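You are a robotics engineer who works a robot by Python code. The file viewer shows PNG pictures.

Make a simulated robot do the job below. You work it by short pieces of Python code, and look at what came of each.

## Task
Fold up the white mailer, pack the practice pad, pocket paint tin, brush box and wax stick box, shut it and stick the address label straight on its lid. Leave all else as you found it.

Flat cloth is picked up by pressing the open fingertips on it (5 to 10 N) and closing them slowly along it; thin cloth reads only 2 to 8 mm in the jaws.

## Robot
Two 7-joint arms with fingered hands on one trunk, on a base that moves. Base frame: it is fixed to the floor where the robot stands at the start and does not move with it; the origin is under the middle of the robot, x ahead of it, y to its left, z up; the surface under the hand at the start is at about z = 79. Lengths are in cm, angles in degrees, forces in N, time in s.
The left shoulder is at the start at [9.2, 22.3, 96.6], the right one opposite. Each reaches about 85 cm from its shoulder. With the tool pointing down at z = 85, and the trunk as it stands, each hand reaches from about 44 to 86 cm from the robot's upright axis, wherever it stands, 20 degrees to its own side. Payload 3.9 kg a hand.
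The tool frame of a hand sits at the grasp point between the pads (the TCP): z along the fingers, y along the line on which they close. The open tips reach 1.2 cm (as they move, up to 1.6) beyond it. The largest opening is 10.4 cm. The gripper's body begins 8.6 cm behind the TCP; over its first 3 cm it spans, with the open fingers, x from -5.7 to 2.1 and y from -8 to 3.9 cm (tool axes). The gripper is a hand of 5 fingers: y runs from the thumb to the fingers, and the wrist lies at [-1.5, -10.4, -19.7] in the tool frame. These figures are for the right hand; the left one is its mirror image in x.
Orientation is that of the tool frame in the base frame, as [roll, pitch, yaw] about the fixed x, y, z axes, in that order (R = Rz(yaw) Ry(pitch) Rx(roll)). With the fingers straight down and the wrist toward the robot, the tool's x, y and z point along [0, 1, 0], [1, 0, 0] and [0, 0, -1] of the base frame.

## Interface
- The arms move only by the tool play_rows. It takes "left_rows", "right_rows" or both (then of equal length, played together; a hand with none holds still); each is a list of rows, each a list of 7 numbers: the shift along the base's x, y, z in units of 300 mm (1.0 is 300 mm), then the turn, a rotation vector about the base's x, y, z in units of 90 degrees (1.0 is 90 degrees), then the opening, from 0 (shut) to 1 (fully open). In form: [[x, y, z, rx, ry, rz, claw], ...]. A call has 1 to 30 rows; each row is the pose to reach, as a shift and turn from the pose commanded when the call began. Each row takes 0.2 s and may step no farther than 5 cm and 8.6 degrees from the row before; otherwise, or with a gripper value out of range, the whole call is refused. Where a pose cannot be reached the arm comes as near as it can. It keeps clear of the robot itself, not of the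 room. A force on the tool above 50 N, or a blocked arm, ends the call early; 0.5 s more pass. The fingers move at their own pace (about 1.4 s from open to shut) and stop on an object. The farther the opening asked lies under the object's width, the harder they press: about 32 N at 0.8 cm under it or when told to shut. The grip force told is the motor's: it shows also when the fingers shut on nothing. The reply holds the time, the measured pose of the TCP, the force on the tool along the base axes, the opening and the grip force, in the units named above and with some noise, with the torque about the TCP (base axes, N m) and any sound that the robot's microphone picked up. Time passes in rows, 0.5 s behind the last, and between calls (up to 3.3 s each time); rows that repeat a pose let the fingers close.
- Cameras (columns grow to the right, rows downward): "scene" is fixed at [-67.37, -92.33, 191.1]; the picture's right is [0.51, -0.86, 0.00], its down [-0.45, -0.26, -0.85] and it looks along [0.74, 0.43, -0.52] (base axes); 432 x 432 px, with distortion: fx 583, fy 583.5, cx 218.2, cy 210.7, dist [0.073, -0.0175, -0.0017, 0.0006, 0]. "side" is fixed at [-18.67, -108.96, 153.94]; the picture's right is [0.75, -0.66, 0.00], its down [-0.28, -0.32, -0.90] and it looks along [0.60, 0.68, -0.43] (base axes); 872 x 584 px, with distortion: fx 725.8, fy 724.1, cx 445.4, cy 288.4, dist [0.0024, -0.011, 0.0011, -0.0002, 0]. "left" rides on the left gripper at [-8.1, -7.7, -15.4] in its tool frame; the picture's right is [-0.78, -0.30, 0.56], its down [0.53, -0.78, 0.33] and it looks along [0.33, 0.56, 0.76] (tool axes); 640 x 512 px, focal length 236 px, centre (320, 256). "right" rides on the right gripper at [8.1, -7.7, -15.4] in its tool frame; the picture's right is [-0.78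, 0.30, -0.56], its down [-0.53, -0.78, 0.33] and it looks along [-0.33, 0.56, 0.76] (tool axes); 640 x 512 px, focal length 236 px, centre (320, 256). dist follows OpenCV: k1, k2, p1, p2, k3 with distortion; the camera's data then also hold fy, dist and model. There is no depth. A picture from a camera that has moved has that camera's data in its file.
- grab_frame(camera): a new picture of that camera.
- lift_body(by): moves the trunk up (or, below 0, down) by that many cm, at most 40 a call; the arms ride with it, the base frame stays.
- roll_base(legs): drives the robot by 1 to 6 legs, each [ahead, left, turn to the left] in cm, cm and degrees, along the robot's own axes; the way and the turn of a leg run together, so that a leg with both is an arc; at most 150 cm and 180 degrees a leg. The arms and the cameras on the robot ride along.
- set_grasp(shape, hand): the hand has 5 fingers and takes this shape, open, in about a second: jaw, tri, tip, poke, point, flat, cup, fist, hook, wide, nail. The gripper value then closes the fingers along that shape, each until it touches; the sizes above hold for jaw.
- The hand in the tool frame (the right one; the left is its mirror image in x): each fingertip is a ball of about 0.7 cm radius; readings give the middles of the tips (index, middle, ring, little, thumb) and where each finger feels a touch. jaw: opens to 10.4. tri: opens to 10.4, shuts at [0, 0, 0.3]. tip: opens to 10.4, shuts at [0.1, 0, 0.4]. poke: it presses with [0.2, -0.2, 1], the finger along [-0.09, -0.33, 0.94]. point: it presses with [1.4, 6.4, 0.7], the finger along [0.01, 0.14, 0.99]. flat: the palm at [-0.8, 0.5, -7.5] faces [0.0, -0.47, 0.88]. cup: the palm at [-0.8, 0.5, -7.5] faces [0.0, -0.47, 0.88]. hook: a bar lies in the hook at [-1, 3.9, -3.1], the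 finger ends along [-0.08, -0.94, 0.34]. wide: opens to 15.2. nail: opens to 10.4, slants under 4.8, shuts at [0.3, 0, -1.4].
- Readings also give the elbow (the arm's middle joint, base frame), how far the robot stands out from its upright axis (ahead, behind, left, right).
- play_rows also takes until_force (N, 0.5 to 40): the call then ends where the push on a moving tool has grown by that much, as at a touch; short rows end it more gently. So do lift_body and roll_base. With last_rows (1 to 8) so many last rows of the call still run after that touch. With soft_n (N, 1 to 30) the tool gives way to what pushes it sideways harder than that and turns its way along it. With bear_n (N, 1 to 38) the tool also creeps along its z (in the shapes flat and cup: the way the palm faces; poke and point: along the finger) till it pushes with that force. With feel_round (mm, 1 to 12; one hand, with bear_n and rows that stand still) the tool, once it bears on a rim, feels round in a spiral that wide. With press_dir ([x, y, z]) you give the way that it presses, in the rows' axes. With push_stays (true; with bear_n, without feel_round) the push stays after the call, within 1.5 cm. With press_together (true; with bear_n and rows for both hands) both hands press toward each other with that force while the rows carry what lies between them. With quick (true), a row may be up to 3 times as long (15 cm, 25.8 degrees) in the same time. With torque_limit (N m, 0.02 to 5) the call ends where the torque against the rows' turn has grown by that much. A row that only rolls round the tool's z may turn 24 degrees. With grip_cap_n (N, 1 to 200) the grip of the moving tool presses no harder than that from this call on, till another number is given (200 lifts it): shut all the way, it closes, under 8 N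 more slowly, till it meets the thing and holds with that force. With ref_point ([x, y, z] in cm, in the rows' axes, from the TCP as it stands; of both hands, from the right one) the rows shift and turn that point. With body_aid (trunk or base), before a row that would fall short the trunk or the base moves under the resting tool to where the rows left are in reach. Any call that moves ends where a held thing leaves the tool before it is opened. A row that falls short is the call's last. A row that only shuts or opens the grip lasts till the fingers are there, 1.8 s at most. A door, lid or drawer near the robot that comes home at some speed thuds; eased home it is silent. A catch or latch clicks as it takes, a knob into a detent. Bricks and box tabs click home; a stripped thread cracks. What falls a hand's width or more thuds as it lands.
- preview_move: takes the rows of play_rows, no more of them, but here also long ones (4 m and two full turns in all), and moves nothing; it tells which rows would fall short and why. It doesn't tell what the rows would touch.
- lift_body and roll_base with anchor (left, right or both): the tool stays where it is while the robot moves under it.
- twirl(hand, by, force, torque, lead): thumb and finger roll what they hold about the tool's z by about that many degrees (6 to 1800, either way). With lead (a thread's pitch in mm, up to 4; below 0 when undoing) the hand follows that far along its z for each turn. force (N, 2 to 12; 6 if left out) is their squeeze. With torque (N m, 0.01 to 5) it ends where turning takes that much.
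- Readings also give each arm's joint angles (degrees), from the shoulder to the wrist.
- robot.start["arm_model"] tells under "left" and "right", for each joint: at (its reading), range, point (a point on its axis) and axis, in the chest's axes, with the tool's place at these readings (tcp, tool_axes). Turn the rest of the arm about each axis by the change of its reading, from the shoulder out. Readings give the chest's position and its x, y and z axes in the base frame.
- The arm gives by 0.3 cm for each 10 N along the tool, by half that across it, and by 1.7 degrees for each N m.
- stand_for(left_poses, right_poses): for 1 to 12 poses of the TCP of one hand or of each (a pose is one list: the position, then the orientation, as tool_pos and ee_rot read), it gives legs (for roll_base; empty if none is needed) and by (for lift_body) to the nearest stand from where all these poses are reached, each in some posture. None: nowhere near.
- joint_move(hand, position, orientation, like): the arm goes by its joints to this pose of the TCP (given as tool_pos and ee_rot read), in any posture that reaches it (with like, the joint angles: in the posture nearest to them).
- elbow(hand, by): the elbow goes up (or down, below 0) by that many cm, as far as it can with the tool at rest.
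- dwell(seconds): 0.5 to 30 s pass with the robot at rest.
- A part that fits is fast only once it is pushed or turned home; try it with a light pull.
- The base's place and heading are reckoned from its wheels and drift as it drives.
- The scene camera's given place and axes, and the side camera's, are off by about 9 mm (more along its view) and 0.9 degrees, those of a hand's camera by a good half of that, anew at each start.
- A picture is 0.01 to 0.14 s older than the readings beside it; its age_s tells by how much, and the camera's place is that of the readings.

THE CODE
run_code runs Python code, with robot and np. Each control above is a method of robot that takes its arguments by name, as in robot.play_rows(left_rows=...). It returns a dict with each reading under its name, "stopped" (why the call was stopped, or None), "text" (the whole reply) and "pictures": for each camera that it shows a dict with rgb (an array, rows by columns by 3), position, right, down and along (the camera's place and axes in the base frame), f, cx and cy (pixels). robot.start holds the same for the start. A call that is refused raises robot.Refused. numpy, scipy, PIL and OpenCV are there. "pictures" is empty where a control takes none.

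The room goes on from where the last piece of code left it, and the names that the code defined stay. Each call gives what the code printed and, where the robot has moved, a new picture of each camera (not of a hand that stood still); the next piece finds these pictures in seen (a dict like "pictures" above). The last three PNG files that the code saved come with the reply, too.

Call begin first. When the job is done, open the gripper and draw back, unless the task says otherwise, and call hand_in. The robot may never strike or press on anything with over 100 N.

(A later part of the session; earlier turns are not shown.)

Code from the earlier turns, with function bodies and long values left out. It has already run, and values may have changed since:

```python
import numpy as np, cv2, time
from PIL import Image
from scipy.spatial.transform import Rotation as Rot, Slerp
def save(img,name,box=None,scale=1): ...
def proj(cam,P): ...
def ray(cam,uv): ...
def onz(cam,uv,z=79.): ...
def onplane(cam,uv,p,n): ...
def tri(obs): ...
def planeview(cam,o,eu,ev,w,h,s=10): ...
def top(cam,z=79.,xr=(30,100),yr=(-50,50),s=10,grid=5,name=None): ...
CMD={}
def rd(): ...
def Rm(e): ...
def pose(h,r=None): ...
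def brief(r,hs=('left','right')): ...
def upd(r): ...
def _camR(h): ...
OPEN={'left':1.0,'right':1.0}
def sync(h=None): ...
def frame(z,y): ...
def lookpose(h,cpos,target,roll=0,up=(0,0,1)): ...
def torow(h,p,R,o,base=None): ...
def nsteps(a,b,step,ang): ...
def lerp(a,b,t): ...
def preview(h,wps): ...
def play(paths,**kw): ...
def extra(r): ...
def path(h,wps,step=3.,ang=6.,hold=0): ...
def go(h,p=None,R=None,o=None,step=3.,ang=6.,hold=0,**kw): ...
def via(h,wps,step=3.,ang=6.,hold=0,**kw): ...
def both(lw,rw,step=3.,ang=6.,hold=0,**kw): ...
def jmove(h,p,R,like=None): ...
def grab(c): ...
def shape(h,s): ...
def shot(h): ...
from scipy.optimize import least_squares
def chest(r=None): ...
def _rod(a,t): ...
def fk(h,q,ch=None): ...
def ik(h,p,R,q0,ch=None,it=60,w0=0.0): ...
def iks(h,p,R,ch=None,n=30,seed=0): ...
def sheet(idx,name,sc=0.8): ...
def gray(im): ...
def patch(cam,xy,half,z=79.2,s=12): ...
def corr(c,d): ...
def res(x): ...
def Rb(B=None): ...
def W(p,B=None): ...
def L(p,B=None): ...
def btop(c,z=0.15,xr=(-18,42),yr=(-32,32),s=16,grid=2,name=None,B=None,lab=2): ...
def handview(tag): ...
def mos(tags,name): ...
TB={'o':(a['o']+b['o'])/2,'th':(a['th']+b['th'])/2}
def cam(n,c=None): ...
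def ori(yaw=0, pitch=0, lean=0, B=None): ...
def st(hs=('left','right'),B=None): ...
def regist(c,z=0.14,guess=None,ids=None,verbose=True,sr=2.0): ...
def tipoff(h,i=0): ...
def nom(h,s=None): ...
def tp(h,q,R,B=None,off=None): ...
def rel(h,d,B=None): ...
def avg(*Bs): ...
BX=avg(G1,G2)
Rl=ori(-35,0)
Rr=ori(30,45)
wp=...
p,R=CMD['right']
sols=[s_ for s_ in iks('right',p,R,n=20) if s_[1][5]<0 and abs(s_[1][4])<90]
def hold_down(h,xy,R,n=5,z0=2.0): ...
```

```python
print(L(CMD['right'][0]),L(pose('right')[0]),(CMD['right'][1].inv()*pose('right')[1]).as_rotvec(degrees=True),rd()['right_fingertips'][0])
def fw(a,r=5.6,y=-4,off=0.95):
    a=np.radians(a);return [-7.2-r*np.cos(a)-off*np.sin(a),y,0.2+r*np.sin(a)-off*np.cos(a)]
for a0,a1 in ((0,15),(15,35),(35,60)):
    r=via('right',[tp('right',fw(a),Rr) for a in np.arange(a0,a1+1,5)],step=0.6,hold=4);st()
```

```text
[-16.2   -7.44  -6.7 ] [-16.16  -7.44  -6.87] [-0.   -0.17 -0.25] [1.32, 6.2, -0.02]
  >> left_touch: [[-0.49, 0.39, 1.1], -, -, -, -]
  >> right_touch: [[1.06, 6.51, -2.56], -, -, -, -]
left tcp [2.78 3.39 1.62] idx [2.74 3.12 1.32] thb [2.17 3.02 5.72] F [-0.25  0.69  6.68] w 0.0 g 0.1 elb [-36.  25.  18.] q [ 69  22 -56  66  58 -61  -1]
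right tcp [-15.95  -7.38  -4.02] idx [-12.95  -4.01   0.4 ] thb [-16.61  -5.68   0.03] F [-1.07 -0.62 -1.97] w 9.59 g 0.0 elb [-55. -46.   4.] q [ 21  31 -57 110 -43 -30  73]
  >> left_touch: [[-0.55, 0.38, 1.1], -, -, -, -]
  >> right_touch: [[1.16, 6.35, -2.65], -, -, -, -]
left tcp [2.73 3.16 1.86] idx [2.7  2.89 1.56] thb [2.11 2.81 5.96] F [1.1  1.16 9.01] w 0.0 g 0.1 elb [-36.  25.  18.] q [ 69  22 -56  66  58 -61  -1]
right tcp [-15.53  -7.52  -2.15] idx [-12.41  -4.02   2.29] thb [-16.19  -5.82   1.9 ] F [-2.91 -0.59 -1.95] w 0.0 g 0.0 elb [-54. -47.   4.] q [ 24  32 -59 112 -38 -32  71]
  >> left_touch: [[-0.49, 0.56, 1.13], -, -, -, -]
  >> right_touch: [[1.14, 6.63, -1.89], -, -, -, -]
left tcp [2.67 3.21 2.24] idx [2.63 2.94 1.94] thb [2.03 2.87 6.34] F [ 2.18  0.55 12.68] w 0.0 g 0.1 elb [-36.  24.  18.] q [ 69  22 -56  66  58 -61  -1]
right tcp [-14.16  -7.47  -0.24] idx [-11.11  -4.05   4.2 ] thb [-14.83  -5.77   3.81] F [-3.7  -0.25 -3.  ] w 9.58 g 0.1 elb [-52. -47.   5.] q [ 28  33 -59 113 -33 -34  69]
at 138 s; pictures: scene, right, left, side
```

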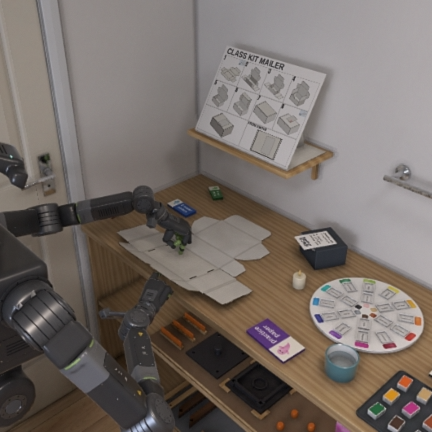

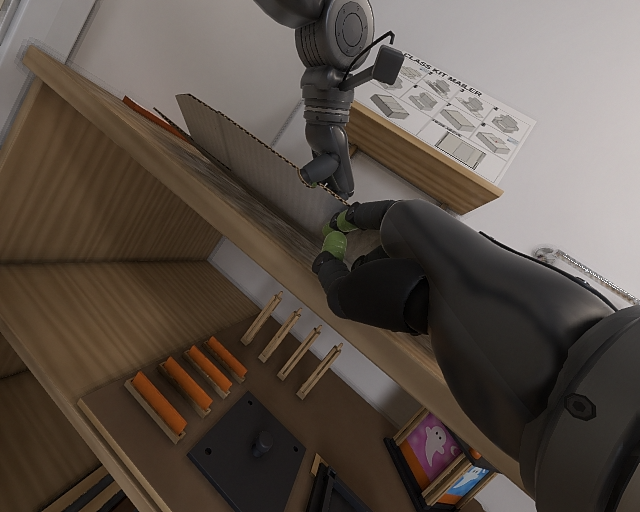

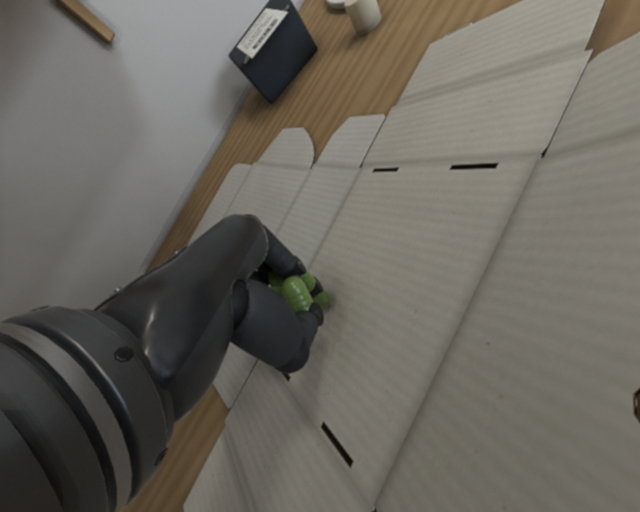

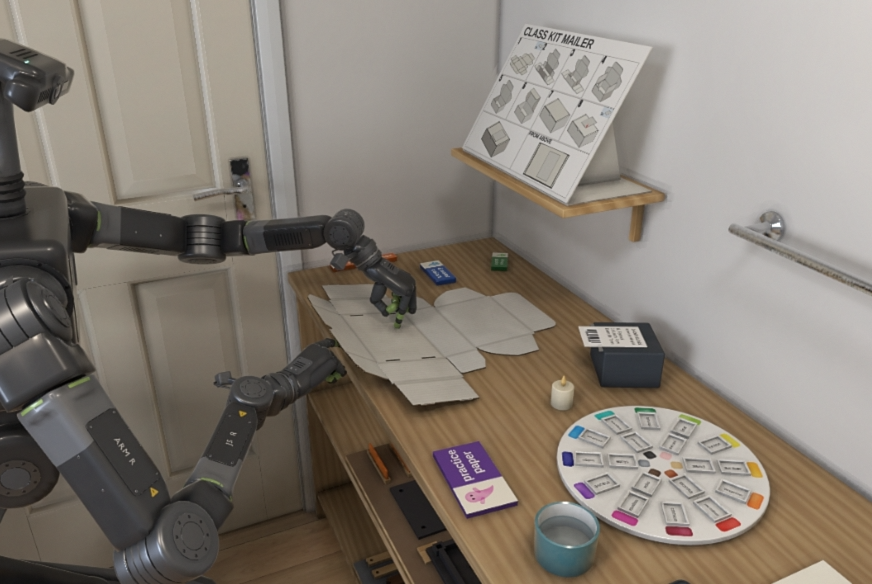

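```python
lib5=r'''
ANG0=dict(F=0,B=0,FL=0,FR=0,BL=0,BR=0,SL=0,SR=0,TL=0,TR=0,IL=0,IR=0,LID=0,DL=0,DR=0,TK=0,pitch=0,roll=0,dz=0)
def _H(p,ax,a):
    T=np.eye(4);R=Rot.from_rotvec(np.array(ax,float)*a,degrees=True).as_matrix();T[:3,:3]=R;T[:3,3]=np.array(p)-R@np.array(p,float);return T
HZ=0.15
def panels(A):
    a=dict(ANG0);a.update(A);P={};T={}
    T['base']=_H([7.1,0,0],[0,1,0],a['pitch'])@_H([0,0,0],[1,0,0],a['roll']);T['base'][2,3]+=a['dz']
    P['base']=[(-7.25,-10.9),(7.1,-10.9),(7.1,10.9),(-7.25,10.9)]
    T['F']=T['base']@_H([-7.25,0,HZ],[0,1,0],a['F']);P['F']=[(-7.25,-10.6),(-14.5,-10.6),(-14.5,-1.1),(-13.5,0),(-14.5,1.1),(-14.5,10.6),(-7.25,10.6)]
    T['B']=T['base']@_H([7.1,0,HZ],[0,-1,0],a['B']);P['B']=[(7.1,-10.5),(14.3,-10.5),(14.3,10.5),(7.1,10.5)]
    T['LID']=T['B']@_H([14.3,0,HZ],[0,-1,0],a['LID']);P['LID']=[(14.3,-9.8),(28.3,-9.8),(28.3,9.8),(14.3,9.8)]
    T['TK']=T['LID']@_H([28.3,0,HZ],[0,-1,0],a['TK']);P['TK']=[(28.3,-9.3),(33.6,-9.2),(34.7,-8.7),(35.1,-7.6),(35.1,7.6),(34.7,8.7),(33.6,9.2),(28.3,9.3)]
    for s,n in((1,'L'),(-1,'R')):
        m=lambda l:[(x,y*s) for x,y in l]
        T['F'+n]=T['F']@_H([0,10.6*s,HZ],[s,0,0],a['F'+n]);P['F'+n]=m([(-7.55,10.6),(-7.55,16.9),(-7.9,17.25),(-12.75,17.25),(-14.0,14.8),(-14.3,10.6)])
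        T['B'+n]=T['B']@_H([0,10.55*s,HZ],[s,0,0],a['B'+n]);P['B'+n]=m([(7.4,10.55),(7.4,16.9),(7.75,17.25),(12.55,17.25),(13.85,14.8),(14.1,10.55)])
        T['S'+n]=T['base']@_H([0,10.9*s,HZ],[s,0,0],a['S'+n]);P['S'+n]=m([(-7.35,10.9),(-7.35,18.2),(7.2,18.2),(7.2,10.9)])
        T['T'+n]=T['S'+n]@_H([0,18.2*s,HZ],[s,0,0],a['T'+n]);P['T'+n]=m([(-7,18.2),(-7,18.9),(6.85,18.9),(6.85,18.2)])
        T['I'+n]=T['T'+n]@_H([0,18.9*s,HZ],[s,0,0],a['I'+n]);P['I'+n]=m([(-7,18.9),(-6.65,26),(-5.2,26),(-5,26.35),(-2.7,26.35),(-2.5,26),(2.4,26),(2.6,26.35),(4.9,26.35),(5.1,26),(6.5,26),(6.85,18.9)])
        T['D'+n]=T['LID']@_H([0,9.8*s,HZ],[s,0,0],a['D'+n]);P['D'+n]=m([(14.6,9.8),(15.2,11.8),(16.9,13.8),(20.5,16.05),(25.4,16.05),(27.7,9.8)])
    return P,T
def mp(A,k,x,y,z=0.15):
    return (panels(A)[1][k]@[x,y,z,1])[:3]
def wire(c,A,B=None,keys=None,sc=2,box=None,name=None,col=(255,0,0),pts=()):
    P,T=panels(A);im=cv2.resize(np.ascontiguousarray(c['rgb']),None,fx=sc,fy=sc,interpolation=cv2.INTER_CUBIC)
    for k in (keys if keys is not None else P):
        Q=np.array([(T[k]@[x,y,0.15,1])[:3] for x,y in P[k]]);uv=proj(c,W(Q,B))
        for i in range(len(uv)):
            a,b=uv[i],uv[(i+1)%len(uv)]
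            if np.isfinite(a).all() and np.isfinite(b).all() and max(np.abs(a).max(),np.abs(b).max())<5000:
                cv2.line(im,tuple((((a+.5)*sc-.5)*16).astype(int)),tuple((((b+.5)*sc-.5)*16).astype(int)),col,1,cv2.LINE_AA,4)
    for q in pts:
        uv=proj(c,W(q,B))
        if np.isfinite(uv).all(): cv2.circle(im,tuple(((uv+.5)*sc).astype(int)),4,(0,0,255),1)
    if box is not None: im=im[int(box[1]*sc):int(box[3]*sc),int(box[0]*sc):int(box[2]*sc)]
    if name: Image.fromarray(im).save(name)
    return im
def fitang(obs,A,free,B=None,fitB=False):
    """obs: (cam,panel,x,y,u,v)"""
    B=B or BX
    def un(x):
        a=dict(A);a.update(zip(free,x))
        return a,({'o':W([x[-3],x[-2],0],B),'th':B['th']+x[-1]} if fitB else B)
    def f(x):
        a,b=un(x);T=panels(a)[1]
        return np.concatenate([proj(c,W((T[k]@[px,py,0.15,1])[:3],b))-[u,v] for c,k,px,py,u,v in obs])
    s=least_squares(f,[A.get(k,0) for k in free]+([0,0,0] if fitB else []),loss='soft_l1',f_scale=2)
    a,b=un(s.x);print({k:round(float(a[k]),1) for k in free},'res',np.linalg.norm(s.fun.reshape(-1,2),axis=1).round(1),(L(b['o'],TB)[:2],round(b['th']-TB['th'],1)) if fitB else '')
    return a,b
'''
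open('lib5.py','w').write(lib5);exec(lib5)
SB=(290,200,600,440)
c=cam('side');wire(c,dict(pitch=10,F=22,B=10),sc=4,box=SB,name='a.png')
r=via('right',[tp('right',fw(a),Rr) for a in np.arange(55,-16,-10)],step=1,hold=3);st()
c=cam('side');wire(c,dict(),sc=4,box=SB,name='b.png')
```

```text
>> left_touch: [[-0.54, 0.49, 1.09], -, -, -, -]
left tcp [2.61 3.34 1.4 ] idx [2.57 3.12 1.11] thb [2.02 2.98 5.5 ] F [-0.06 -0.05  0.77] w 0.0 g 0.1 elb [-36.  24.  18.] q [ 68  22 -57  66  58 -61  -1]
right tcp [-15.58  -7.55  -6.97] idx [-12.48  -4.    -2.59] thb [-16.23  -5.85  -2.91] F [-0.31 -0.02 -0.2 ] w 0.0 g 0.1 elb [-57. -45.   3.] q [ 18  28 -54 104 -50 -25  78]
at 141 s; pictures: scene, right, left, side, a.png, b.png
```

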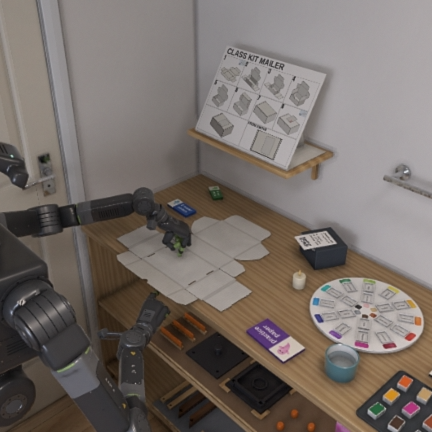

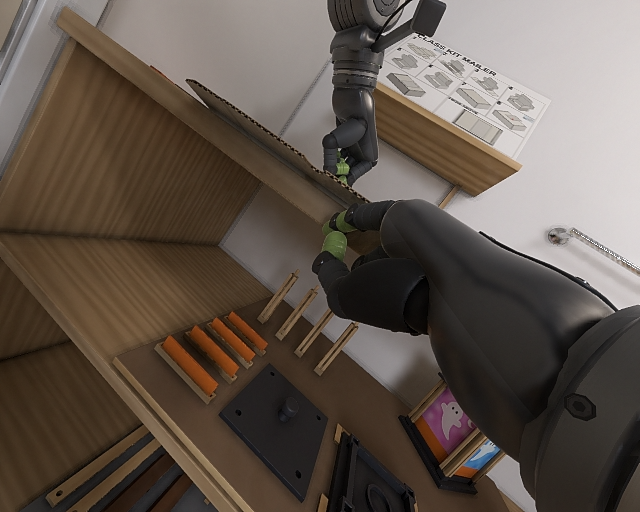

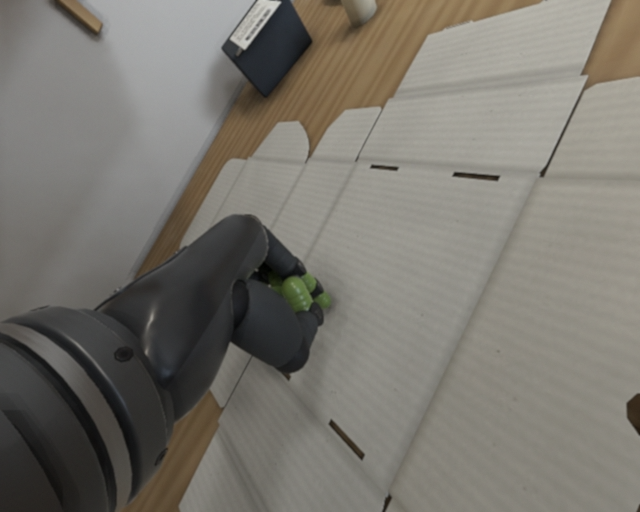

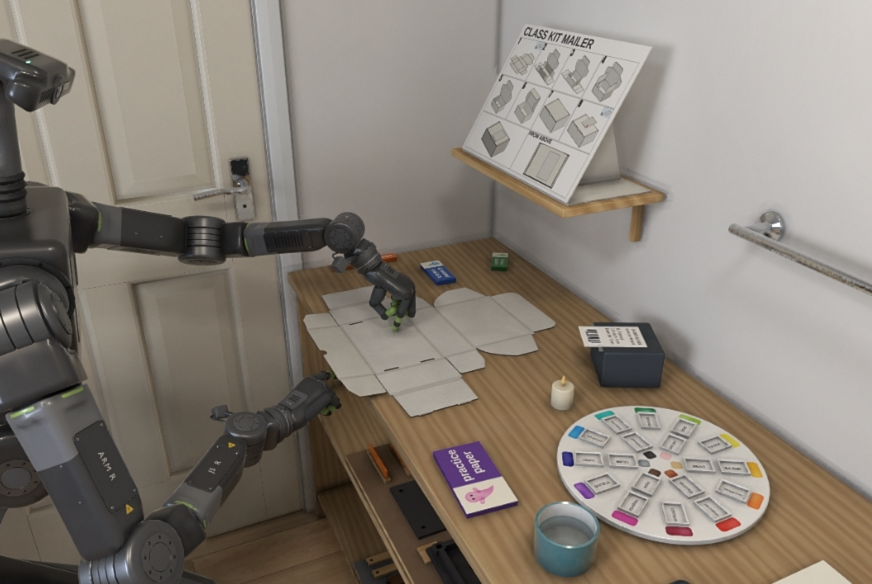

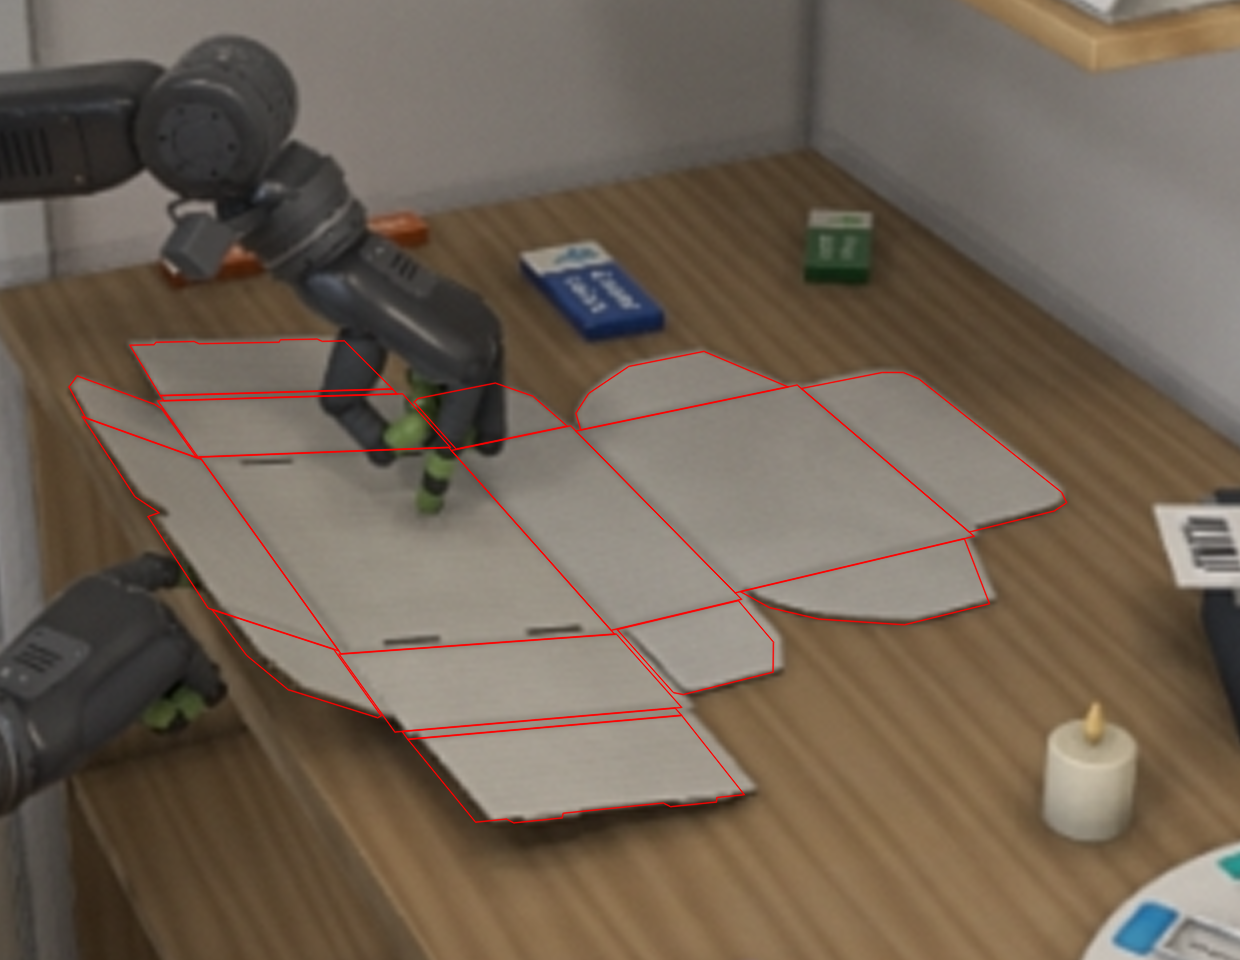

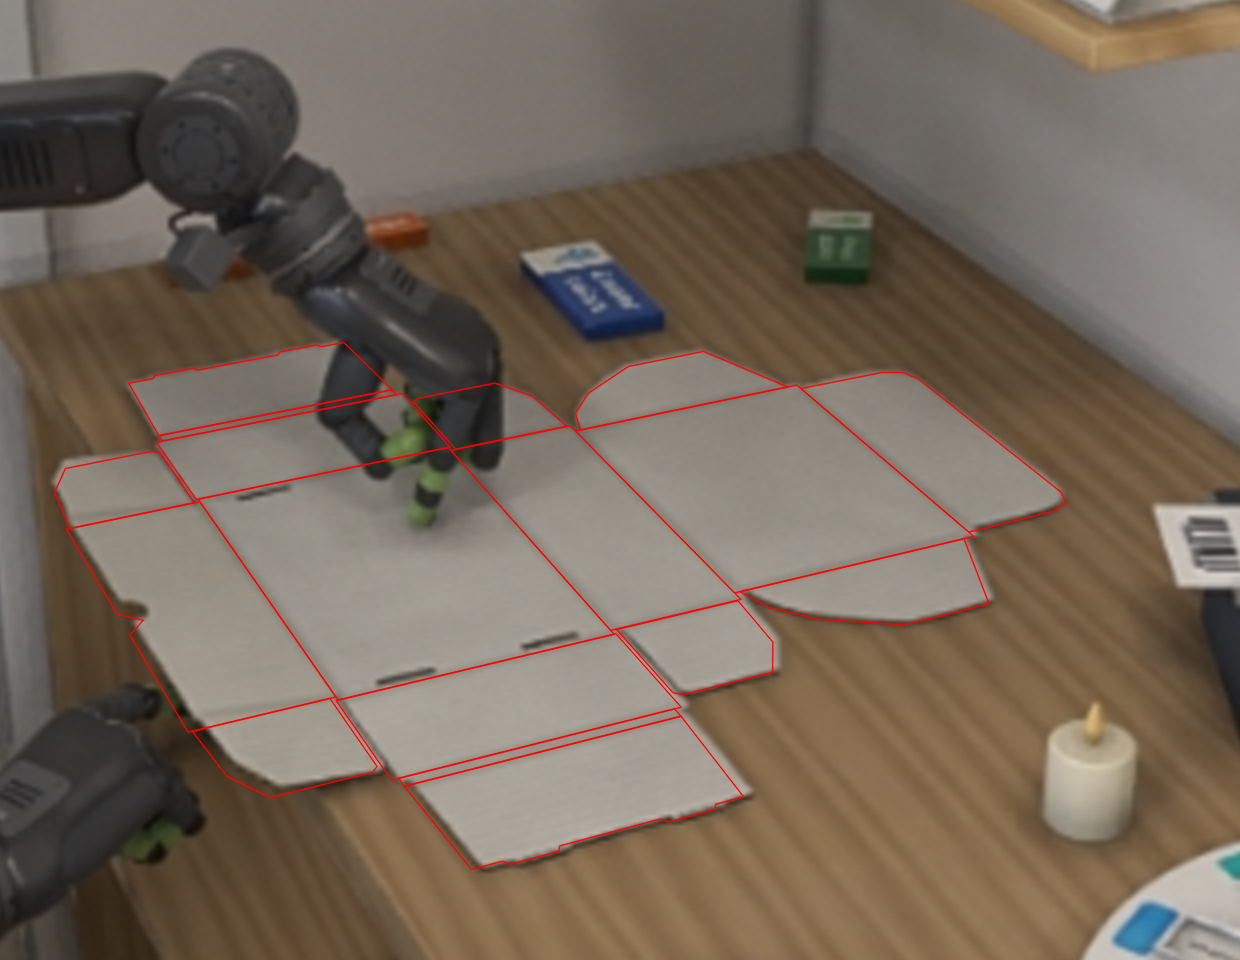

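```python
BX=regist(cam('left'),ids=[43,18,34,30,38,36,40,37,29,49,31,21,24,8,13,17,19,20,11,7,4])
def hold_down(h,xy,R,n=5,z0=2.0,zs=0.2):
    off=tipoff(h)
    via(h,[tp(h,[*xy,z0],R,off=off)],step=2)
    via(h,[tp(h,[*xy,zs],R,off=off)],step=0.3,until_force=2)
    p=CMD[h][0].copy();CMD[h]=(p,R)
    for k in range(4):
        f=rd().get(h+'_mean force',rd()[h+'_force'])[2]
        if k and abs(f-n)<1.2:break
        p=p-[0,0,np.clip((n-f)*0.05,-0.4,0.5)]
        play({h:[(p,R,OPEN[h])]*4})
    st([h])
go('left',rel('left',[0,0,1.5]))
Rl=ori(-50,0)
hold_down('left',[-1.5,3],Rl,9)
for a0,a1 in ((0,35),(35,60),(60,85)):
    r=via('right',[tp('right',fw(a),Rr) for a in np.arange(a0,a1+1,5)],step=0.6,hold=4);st()
c=cam('side');wire(c,dict(F=80),sc=4,box=SB,name='a.png')
```

```text
12 pts; in table frame [-4.87 -1.29] 0.43 res 0.06
  >> left_touch: [[-0.55, 0.37, 0.99], -, -, -, -]
  >> stopped in row 5 (left hand): the force on the tool changed by as much as was asked; the commanded pose now lies on the row's line, as far along as the tool got
  >> left_touch: [[-0.49, 0.34, 1.01], -, -, -, -]
  >> left_touch: [[-0.41, 0.23, 1.0], -, -, -, -]
  >> left_touch: [[-0.42, 0.23, 1.04], -, -, -, -]
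left tcp [-1.25  3.25  1.37] idx [-1.56  3.17  1.22] thb [-1.89  3.13  5.47] F [1.48 0.2  9.05] w 0.0 g 0.0 elb [-38.  27.  17.] q [ 66  26 -55  72  68 -63 -16]
  >> left_touch: [[-0.51, 0.48, 1.11], -, -, -, -]
  >> right_touch: [[1.2, 6.73, -1.92], -, -, -, -]
left tcp [-1.52  3.25  1.36] idx [-1.56  3.07  1.04] thb [-2.15  3.14  5.46] F [-0.98  1.6  10.55] w 0.0 g 0.0 elb [-38.  27.  17.] q [ 66  26 -55  73  68 -64 -16]
right tcp [-15.5   -7.54  -2.38] idx [-12.37  -4.2    2.02] thb [-16.13  -5.84   1.68] F [-0.9  -1.29 -4.13] w 0.0 g 0.0 elb [-54. -47.   4.] q [ 24  32 -58 112 -37 -32  70]
  >> left_touch: [[-0.35, 0.68, 1.2], -, -, -, -]
  >> right_touch: [[1.08, 7.05, 0.52], -, -, -, -]
left tcp [-1.2   3.17  1.49] idx [-1.07  2.7   1.07] thb [-1.85  3.06  5.59] F [ 0.3   1.14 11.04] w 0.0 g 0.1 elb [-37.  27.  17.] q [ 66  26 -55  73  68 -63 -16]
right tcp [-14.22  -7.59  -0.29] idx [-11.04  -4.09   4.09] thb [-14.85  -5.88   3.76] F [-2.39 -1.26 -3.82] w 0.0 g 0.0 elb [-52. -47.   6.] q [ 28  32 -59 112 -32 -34  68]
  >> left_touch: [[-0.48, 0.68, 1.09], -, -, -, -]
  >> right_touch: [[1.0, 6.97, 0.36], -, -, -, -]
left tcp [-1.23  3.13  1.31] idx [-1.25  2.87  0.89] thb [-1.89  3.03  5.41] F [ 3.18 -1.09 10.8 ] w 0.0 g 0.1 elb [-37.  27.  17.] q [ 66  26 -55  73  68 -63 -16]
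right tcp [-11.88  -7.46   0.96] idx [-8.78 -4.07  5.54] thb [-12.54  -5.77   5.01] F [-3.52  0.2  -2.41] w 0.0 g 0.1 elb [-50. -47.   6.] q [ 33  32 -60 110 -28 -34  68]
at 155 s; pictures: scene, right, left, side, a.png
```

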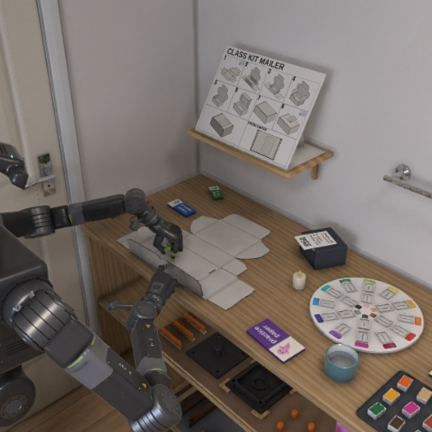

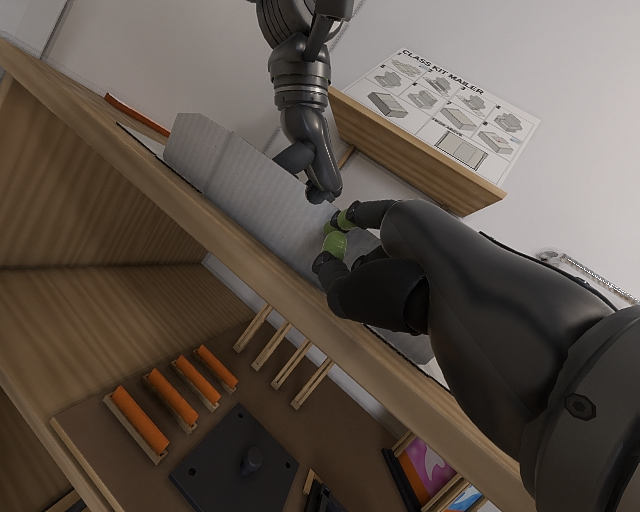

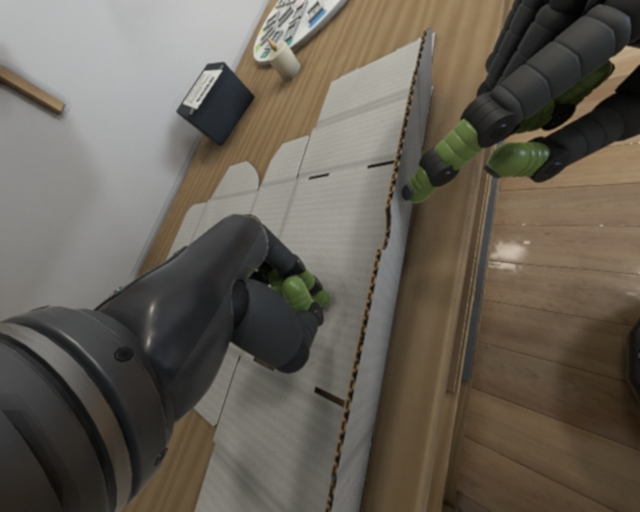

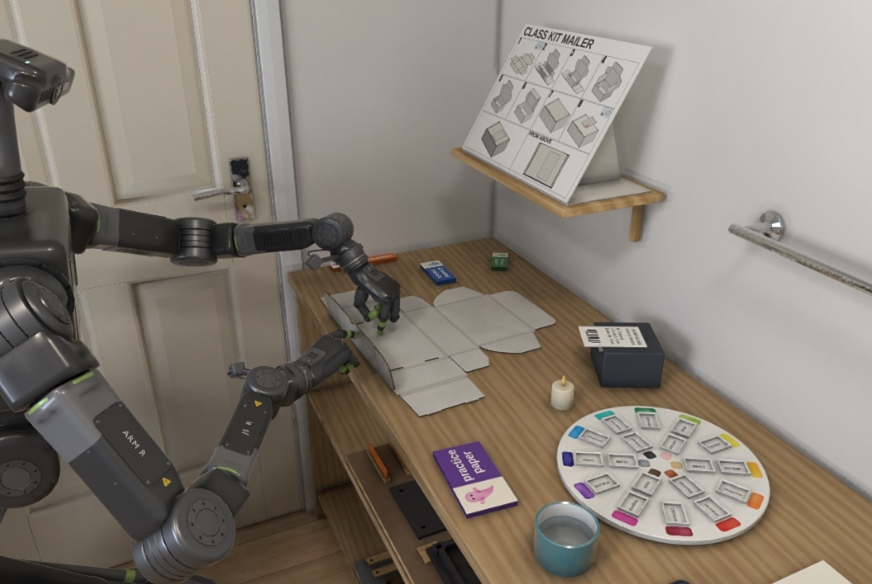

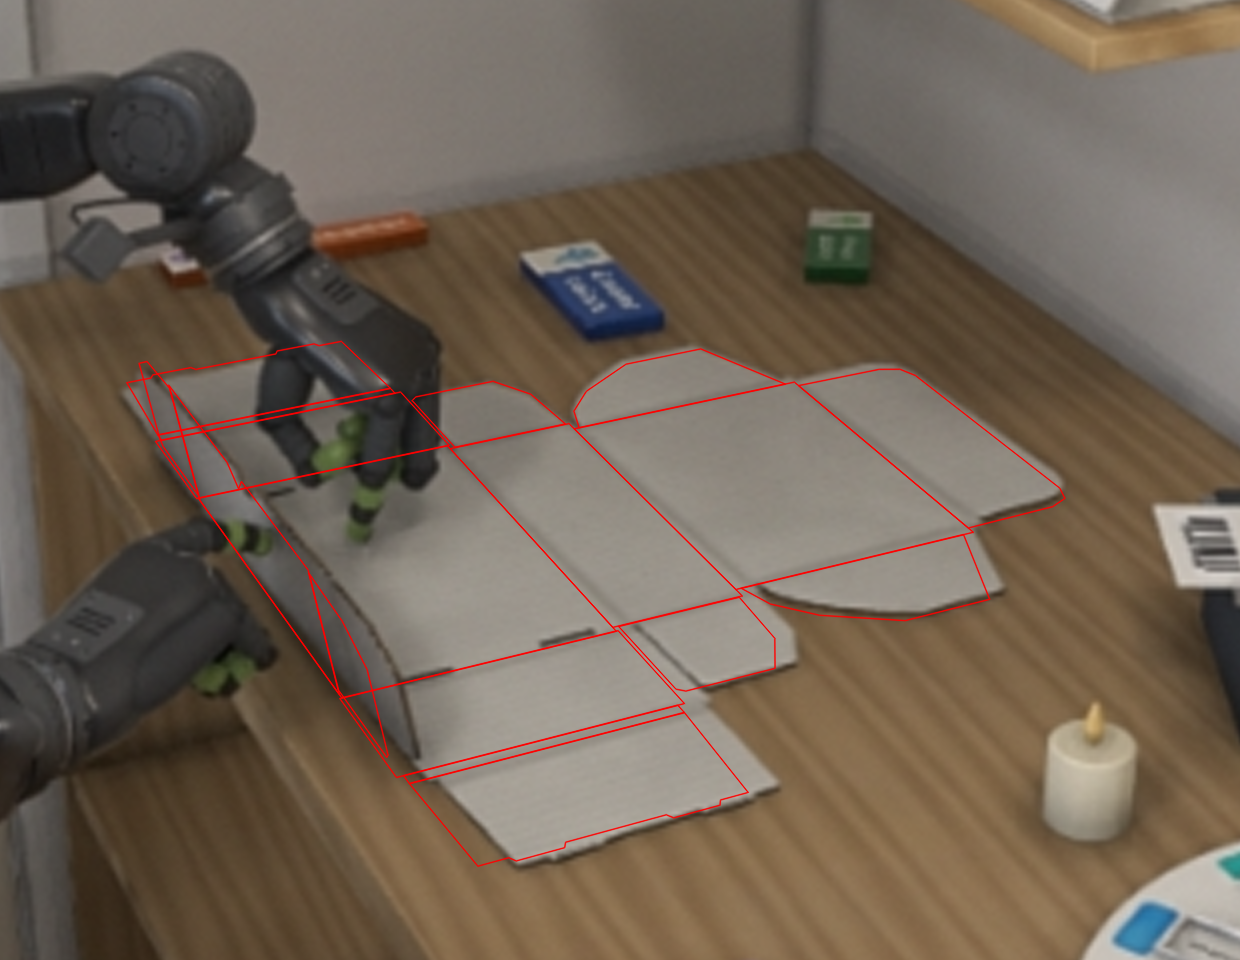

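```python
IDB=[43,18,34,30,38,36,40,37,29,49,31,21,24,8,13,17,19,20,11,7,4]
BX=regist(cam('left'),ids=IDB,sr=2.5)
ca=cam('left');cs=cam('side');cr=cam('right')
r=via('right',[tp('right',fw(a),Rr) for a in (75,60,45,35)],step=1,hold=3);st()
BX2=regist(cam('left'),ids=IDB)
cb=cam('left');cr2=cam('right')
def pair(ims,name): Image.fromarray(np.hstack(ims)).save(name)
pair([wire(ca,dict(F=78),sc=2,box=(250,0,560,512),keys=['F','FL','FR','base']),wire(cb,dict(F=58),B=BX2,sc=2,box=(250,0,560,512),keys=['F','FL','FR','base'])],'a.png')
```

```text
11 pts; in table frame [-4.53 -1.46] 2.68 res 0.04
  >> left_touch: [[-0.51, 0.23, 1.02], -, -, -, -]
left tcp [-1.57  3.42  1.25] idx [-1.93  3.38  1.06] thb [-2.22  3.34  5.35] F [ 2.36 -1.85  8.95] w 0.0 g 0.0 elb [-38.  27.  17.] q [ 66  26 -55  72  68 -63 -16]
right tcp [-15.67  -7.45  -2.25] idx [-12.52  -4.16   2.09] thb [-16.24  -5.73   1.81] F [-0.03  0.34 -0.04] w 9.59 g 0.1 elb [-54. -47.   5.] q [ 24  32 -57 112 -37 -31  70]
12 pts; in table frame [-4.53 -1.42] 2.77 res 0.04
at 157 s; pictures: scene, right, side, a.png
```

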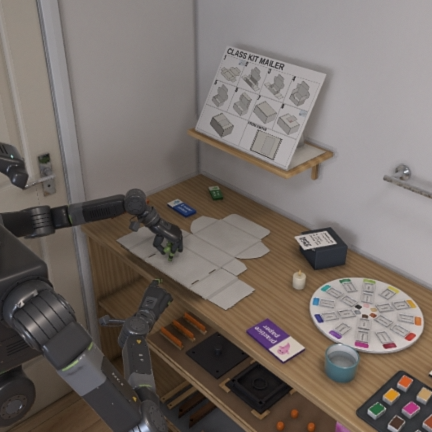

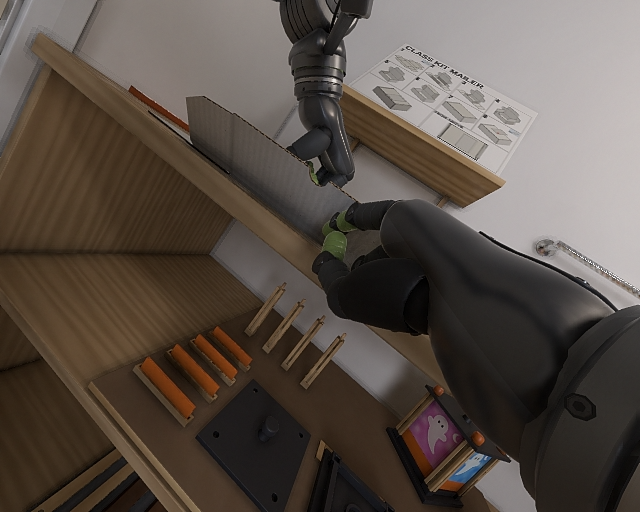

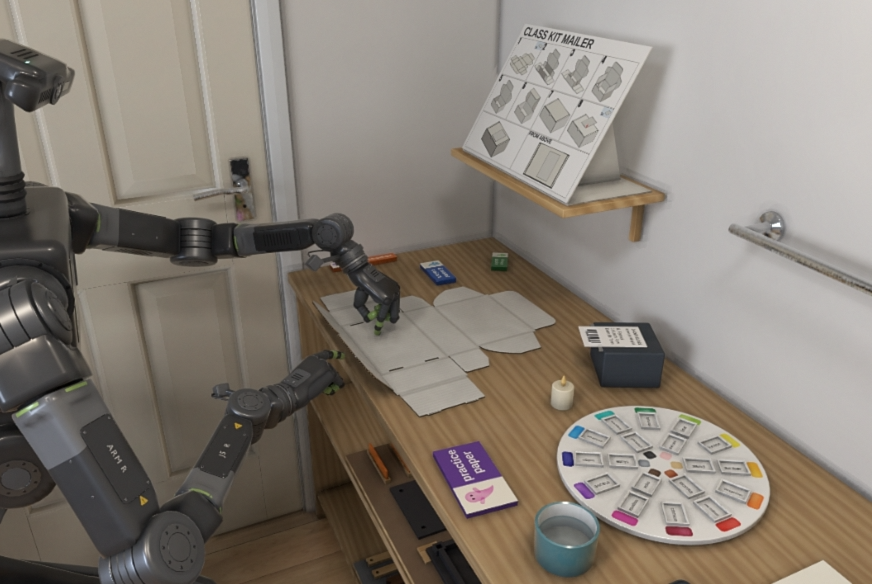

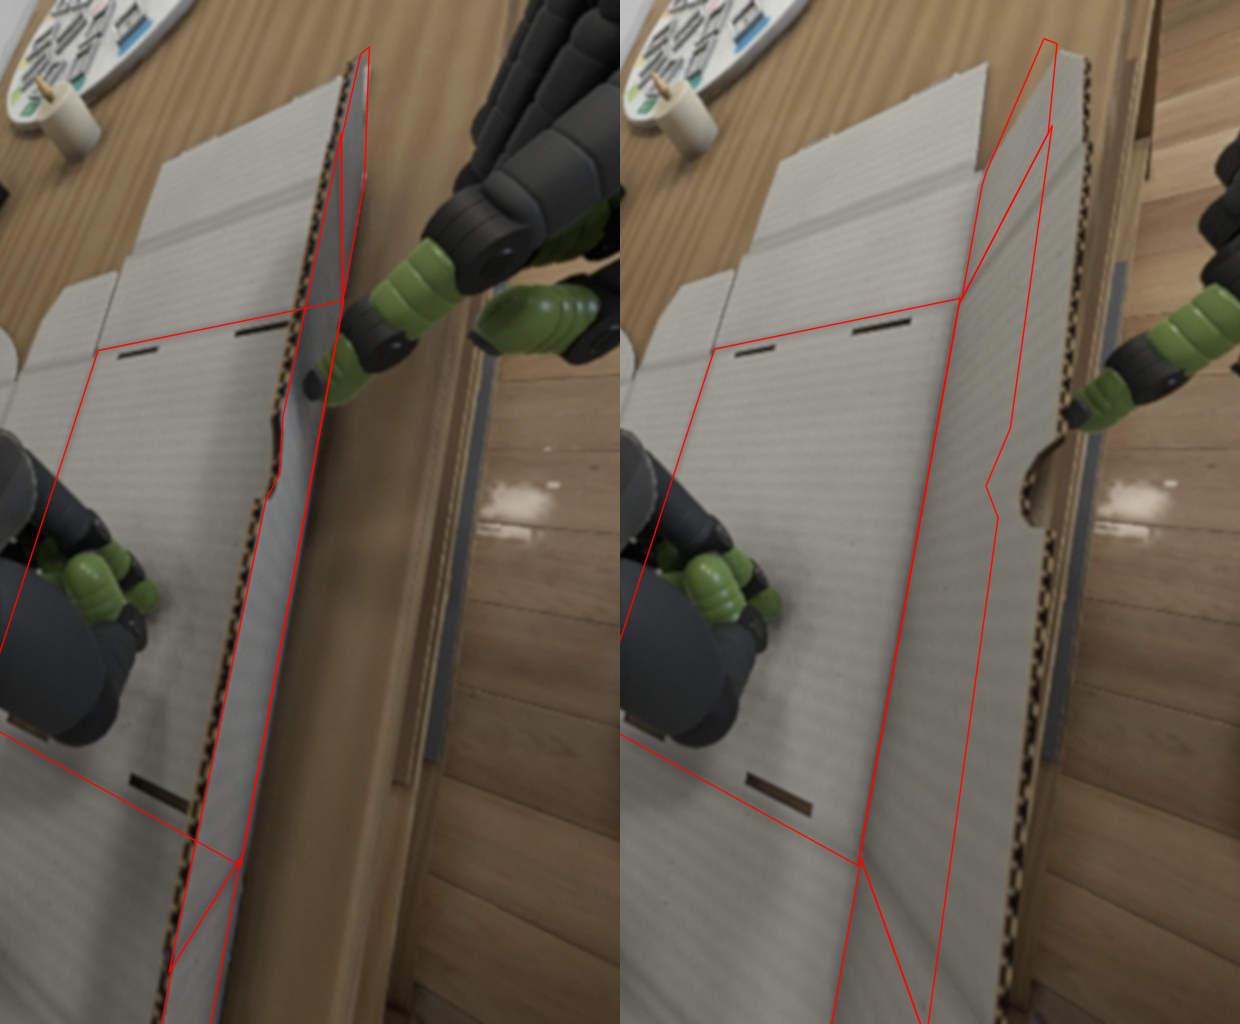

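```python
BX=BX2
r=via('left',[(rel('left',[0,0,1.5]),)],step=1)
Rl=ori(-50,0)
hold_down('left',[4,-2],Rl,9)
Rr=ori(20,42)
def sweep(lst,y=-3.0,pit=None):
    return [tp('right',fw(a,r_,y),ori(20,42-max(0,a-80)*0.5),off=tipoff('right')) for a,r_ in lst]
r=via('right',sweep([(30,6.3),(45,6.3),(55,6.1),(65,5.9),(75,5.7),(85,5.5),(95,5.4)]),step=0.6,hold=3);st()
r=via('right',sweep([(100,5.4),(105,5.4),(110,5.4),(115,5.4),(120,5.4)]),step=0.6,hold=3);st()
ca=cam('left');BX=regist(ca,ids=IDB);cs=cam('side')
r=via('right',sweep([(110,5.4),(95,5.4),(80,5.4),(65,5.4)]),step=1,hold=3);st()
cb=cam('left');cs2=cam('side')
pair([wire(ca,dict(F=118),sc=2,box=(250,0,560,512),keys=['F','FL','FR','base']),wire(cb,dict(F=80),sc=2,box=(250,0,560,512),keys=['F','FL','FR','base'])],'a.png')
pair([wire(cs,dict(F=118),sc=4,box=(300,250,460,420),keys=['F','FL','FR','base']),wire(cs2,dict(F=80),sc=4,box=(300,250,460,420),keys=['F','FL','FR','base'])],'b.png')
```

```text
>> stopped in row 5 (left hand): the force on the tool changed by as much as was asked; the commanded pose now lies on the row's line, as far along as the tool got
  >> left_touch: [[-0.5, 0.22, 1.0], -, -, -, -]
  >> left_touch: [[-0.48, 0.26, 1.01], -, -, -, -]
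left tcp [ 4.12 -1.81  1.38] idx [ 3.89 -1.91  1.14] thb [ 3.46 -1.92  5.48] F [-1.14  0.4   8.18] w 0.0 g 0.1 elb [-34.  19.  20.] q [ 72  11 -55  49  66 -60 -22]
  >> left_touch: [[-0.6, -0.09, 1.01], -, -, -, -]
  >> right_touch: [[1.0, 6.96, 0.49], -, -, -, -]
left tcp [ 4.15 -1.93  1.27] idx [ 3.83 -1.98  1.1 ] thb [ 3.49 -2.04  5.37] F [ 2.06 -0.79  8.11] w 0.0 g 0.1 elb [-34.  19.  20.] q [ 72  11 -55  49  66 -60 -22]
right tcp [-11.94  -6.16   2.16] idx [-7.53 -3.07  5.65] thb [-11.63  -4.12   6.1 ] F [-3.99 -0.38 -0.27] w 0.0 g 0.0 elb [-47. -44.   6.] q [ 38  26 -60 113 -12 -54  55]
  >> left_touch: [[-0.58, -0.44, 0.75], -, -, -, -]
  >> right_touch: [[0.91, 6.59, 0.6], -, -, -, -]
left tcp [ 4.04 -1.7   1.08] idx [ 3.46 -1.43  1.08] thb [ 3.38 -1.84  5.18] F [-0.13  0.98  5.4 ] w 0.0 g 0.1 elb [-34.  19.  19.] q [ 72  11 -55  49  66 -60 -22]
right tcp [-10.47  -6.38   3.13] idx [-5.74 -3.18  5.45] thb [-9.36 -4.06  6.75] F [-2.42  0.32  0.41] w 9.59 g 0.1 elb [-43. -43.  10.] q [ 49  24 -60 110   9 -65  48]
regist failed 2
  >> left_touch: [[-0.64, -0.41, 0.92], -, -, -, -]
left tcp [ 4.05 -1.7   1.12] idx [ 3.43 -1.5   1.04] thb [ 3.39 -1.83  5.22] F [-0.72  0.99  6.95] w 0.0 g 0.0 elb [-34.  19.  20.] q [ 72  11 -55  49  66 -60 -22]
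right tcp [-14.06  -5.96   0.46] idx [-10.18  -3.01   4.7 ] thb [-14.21  -4.12   4.5 ] F [ 0.1   0.35 -0.21] w 0.0 g 0.0 elb [-51. -44.   4.] q [ 28  26 -58 114 -29 -46  62]
at 172 s; pictures: scene, right, left, side, a.png, b.png
```

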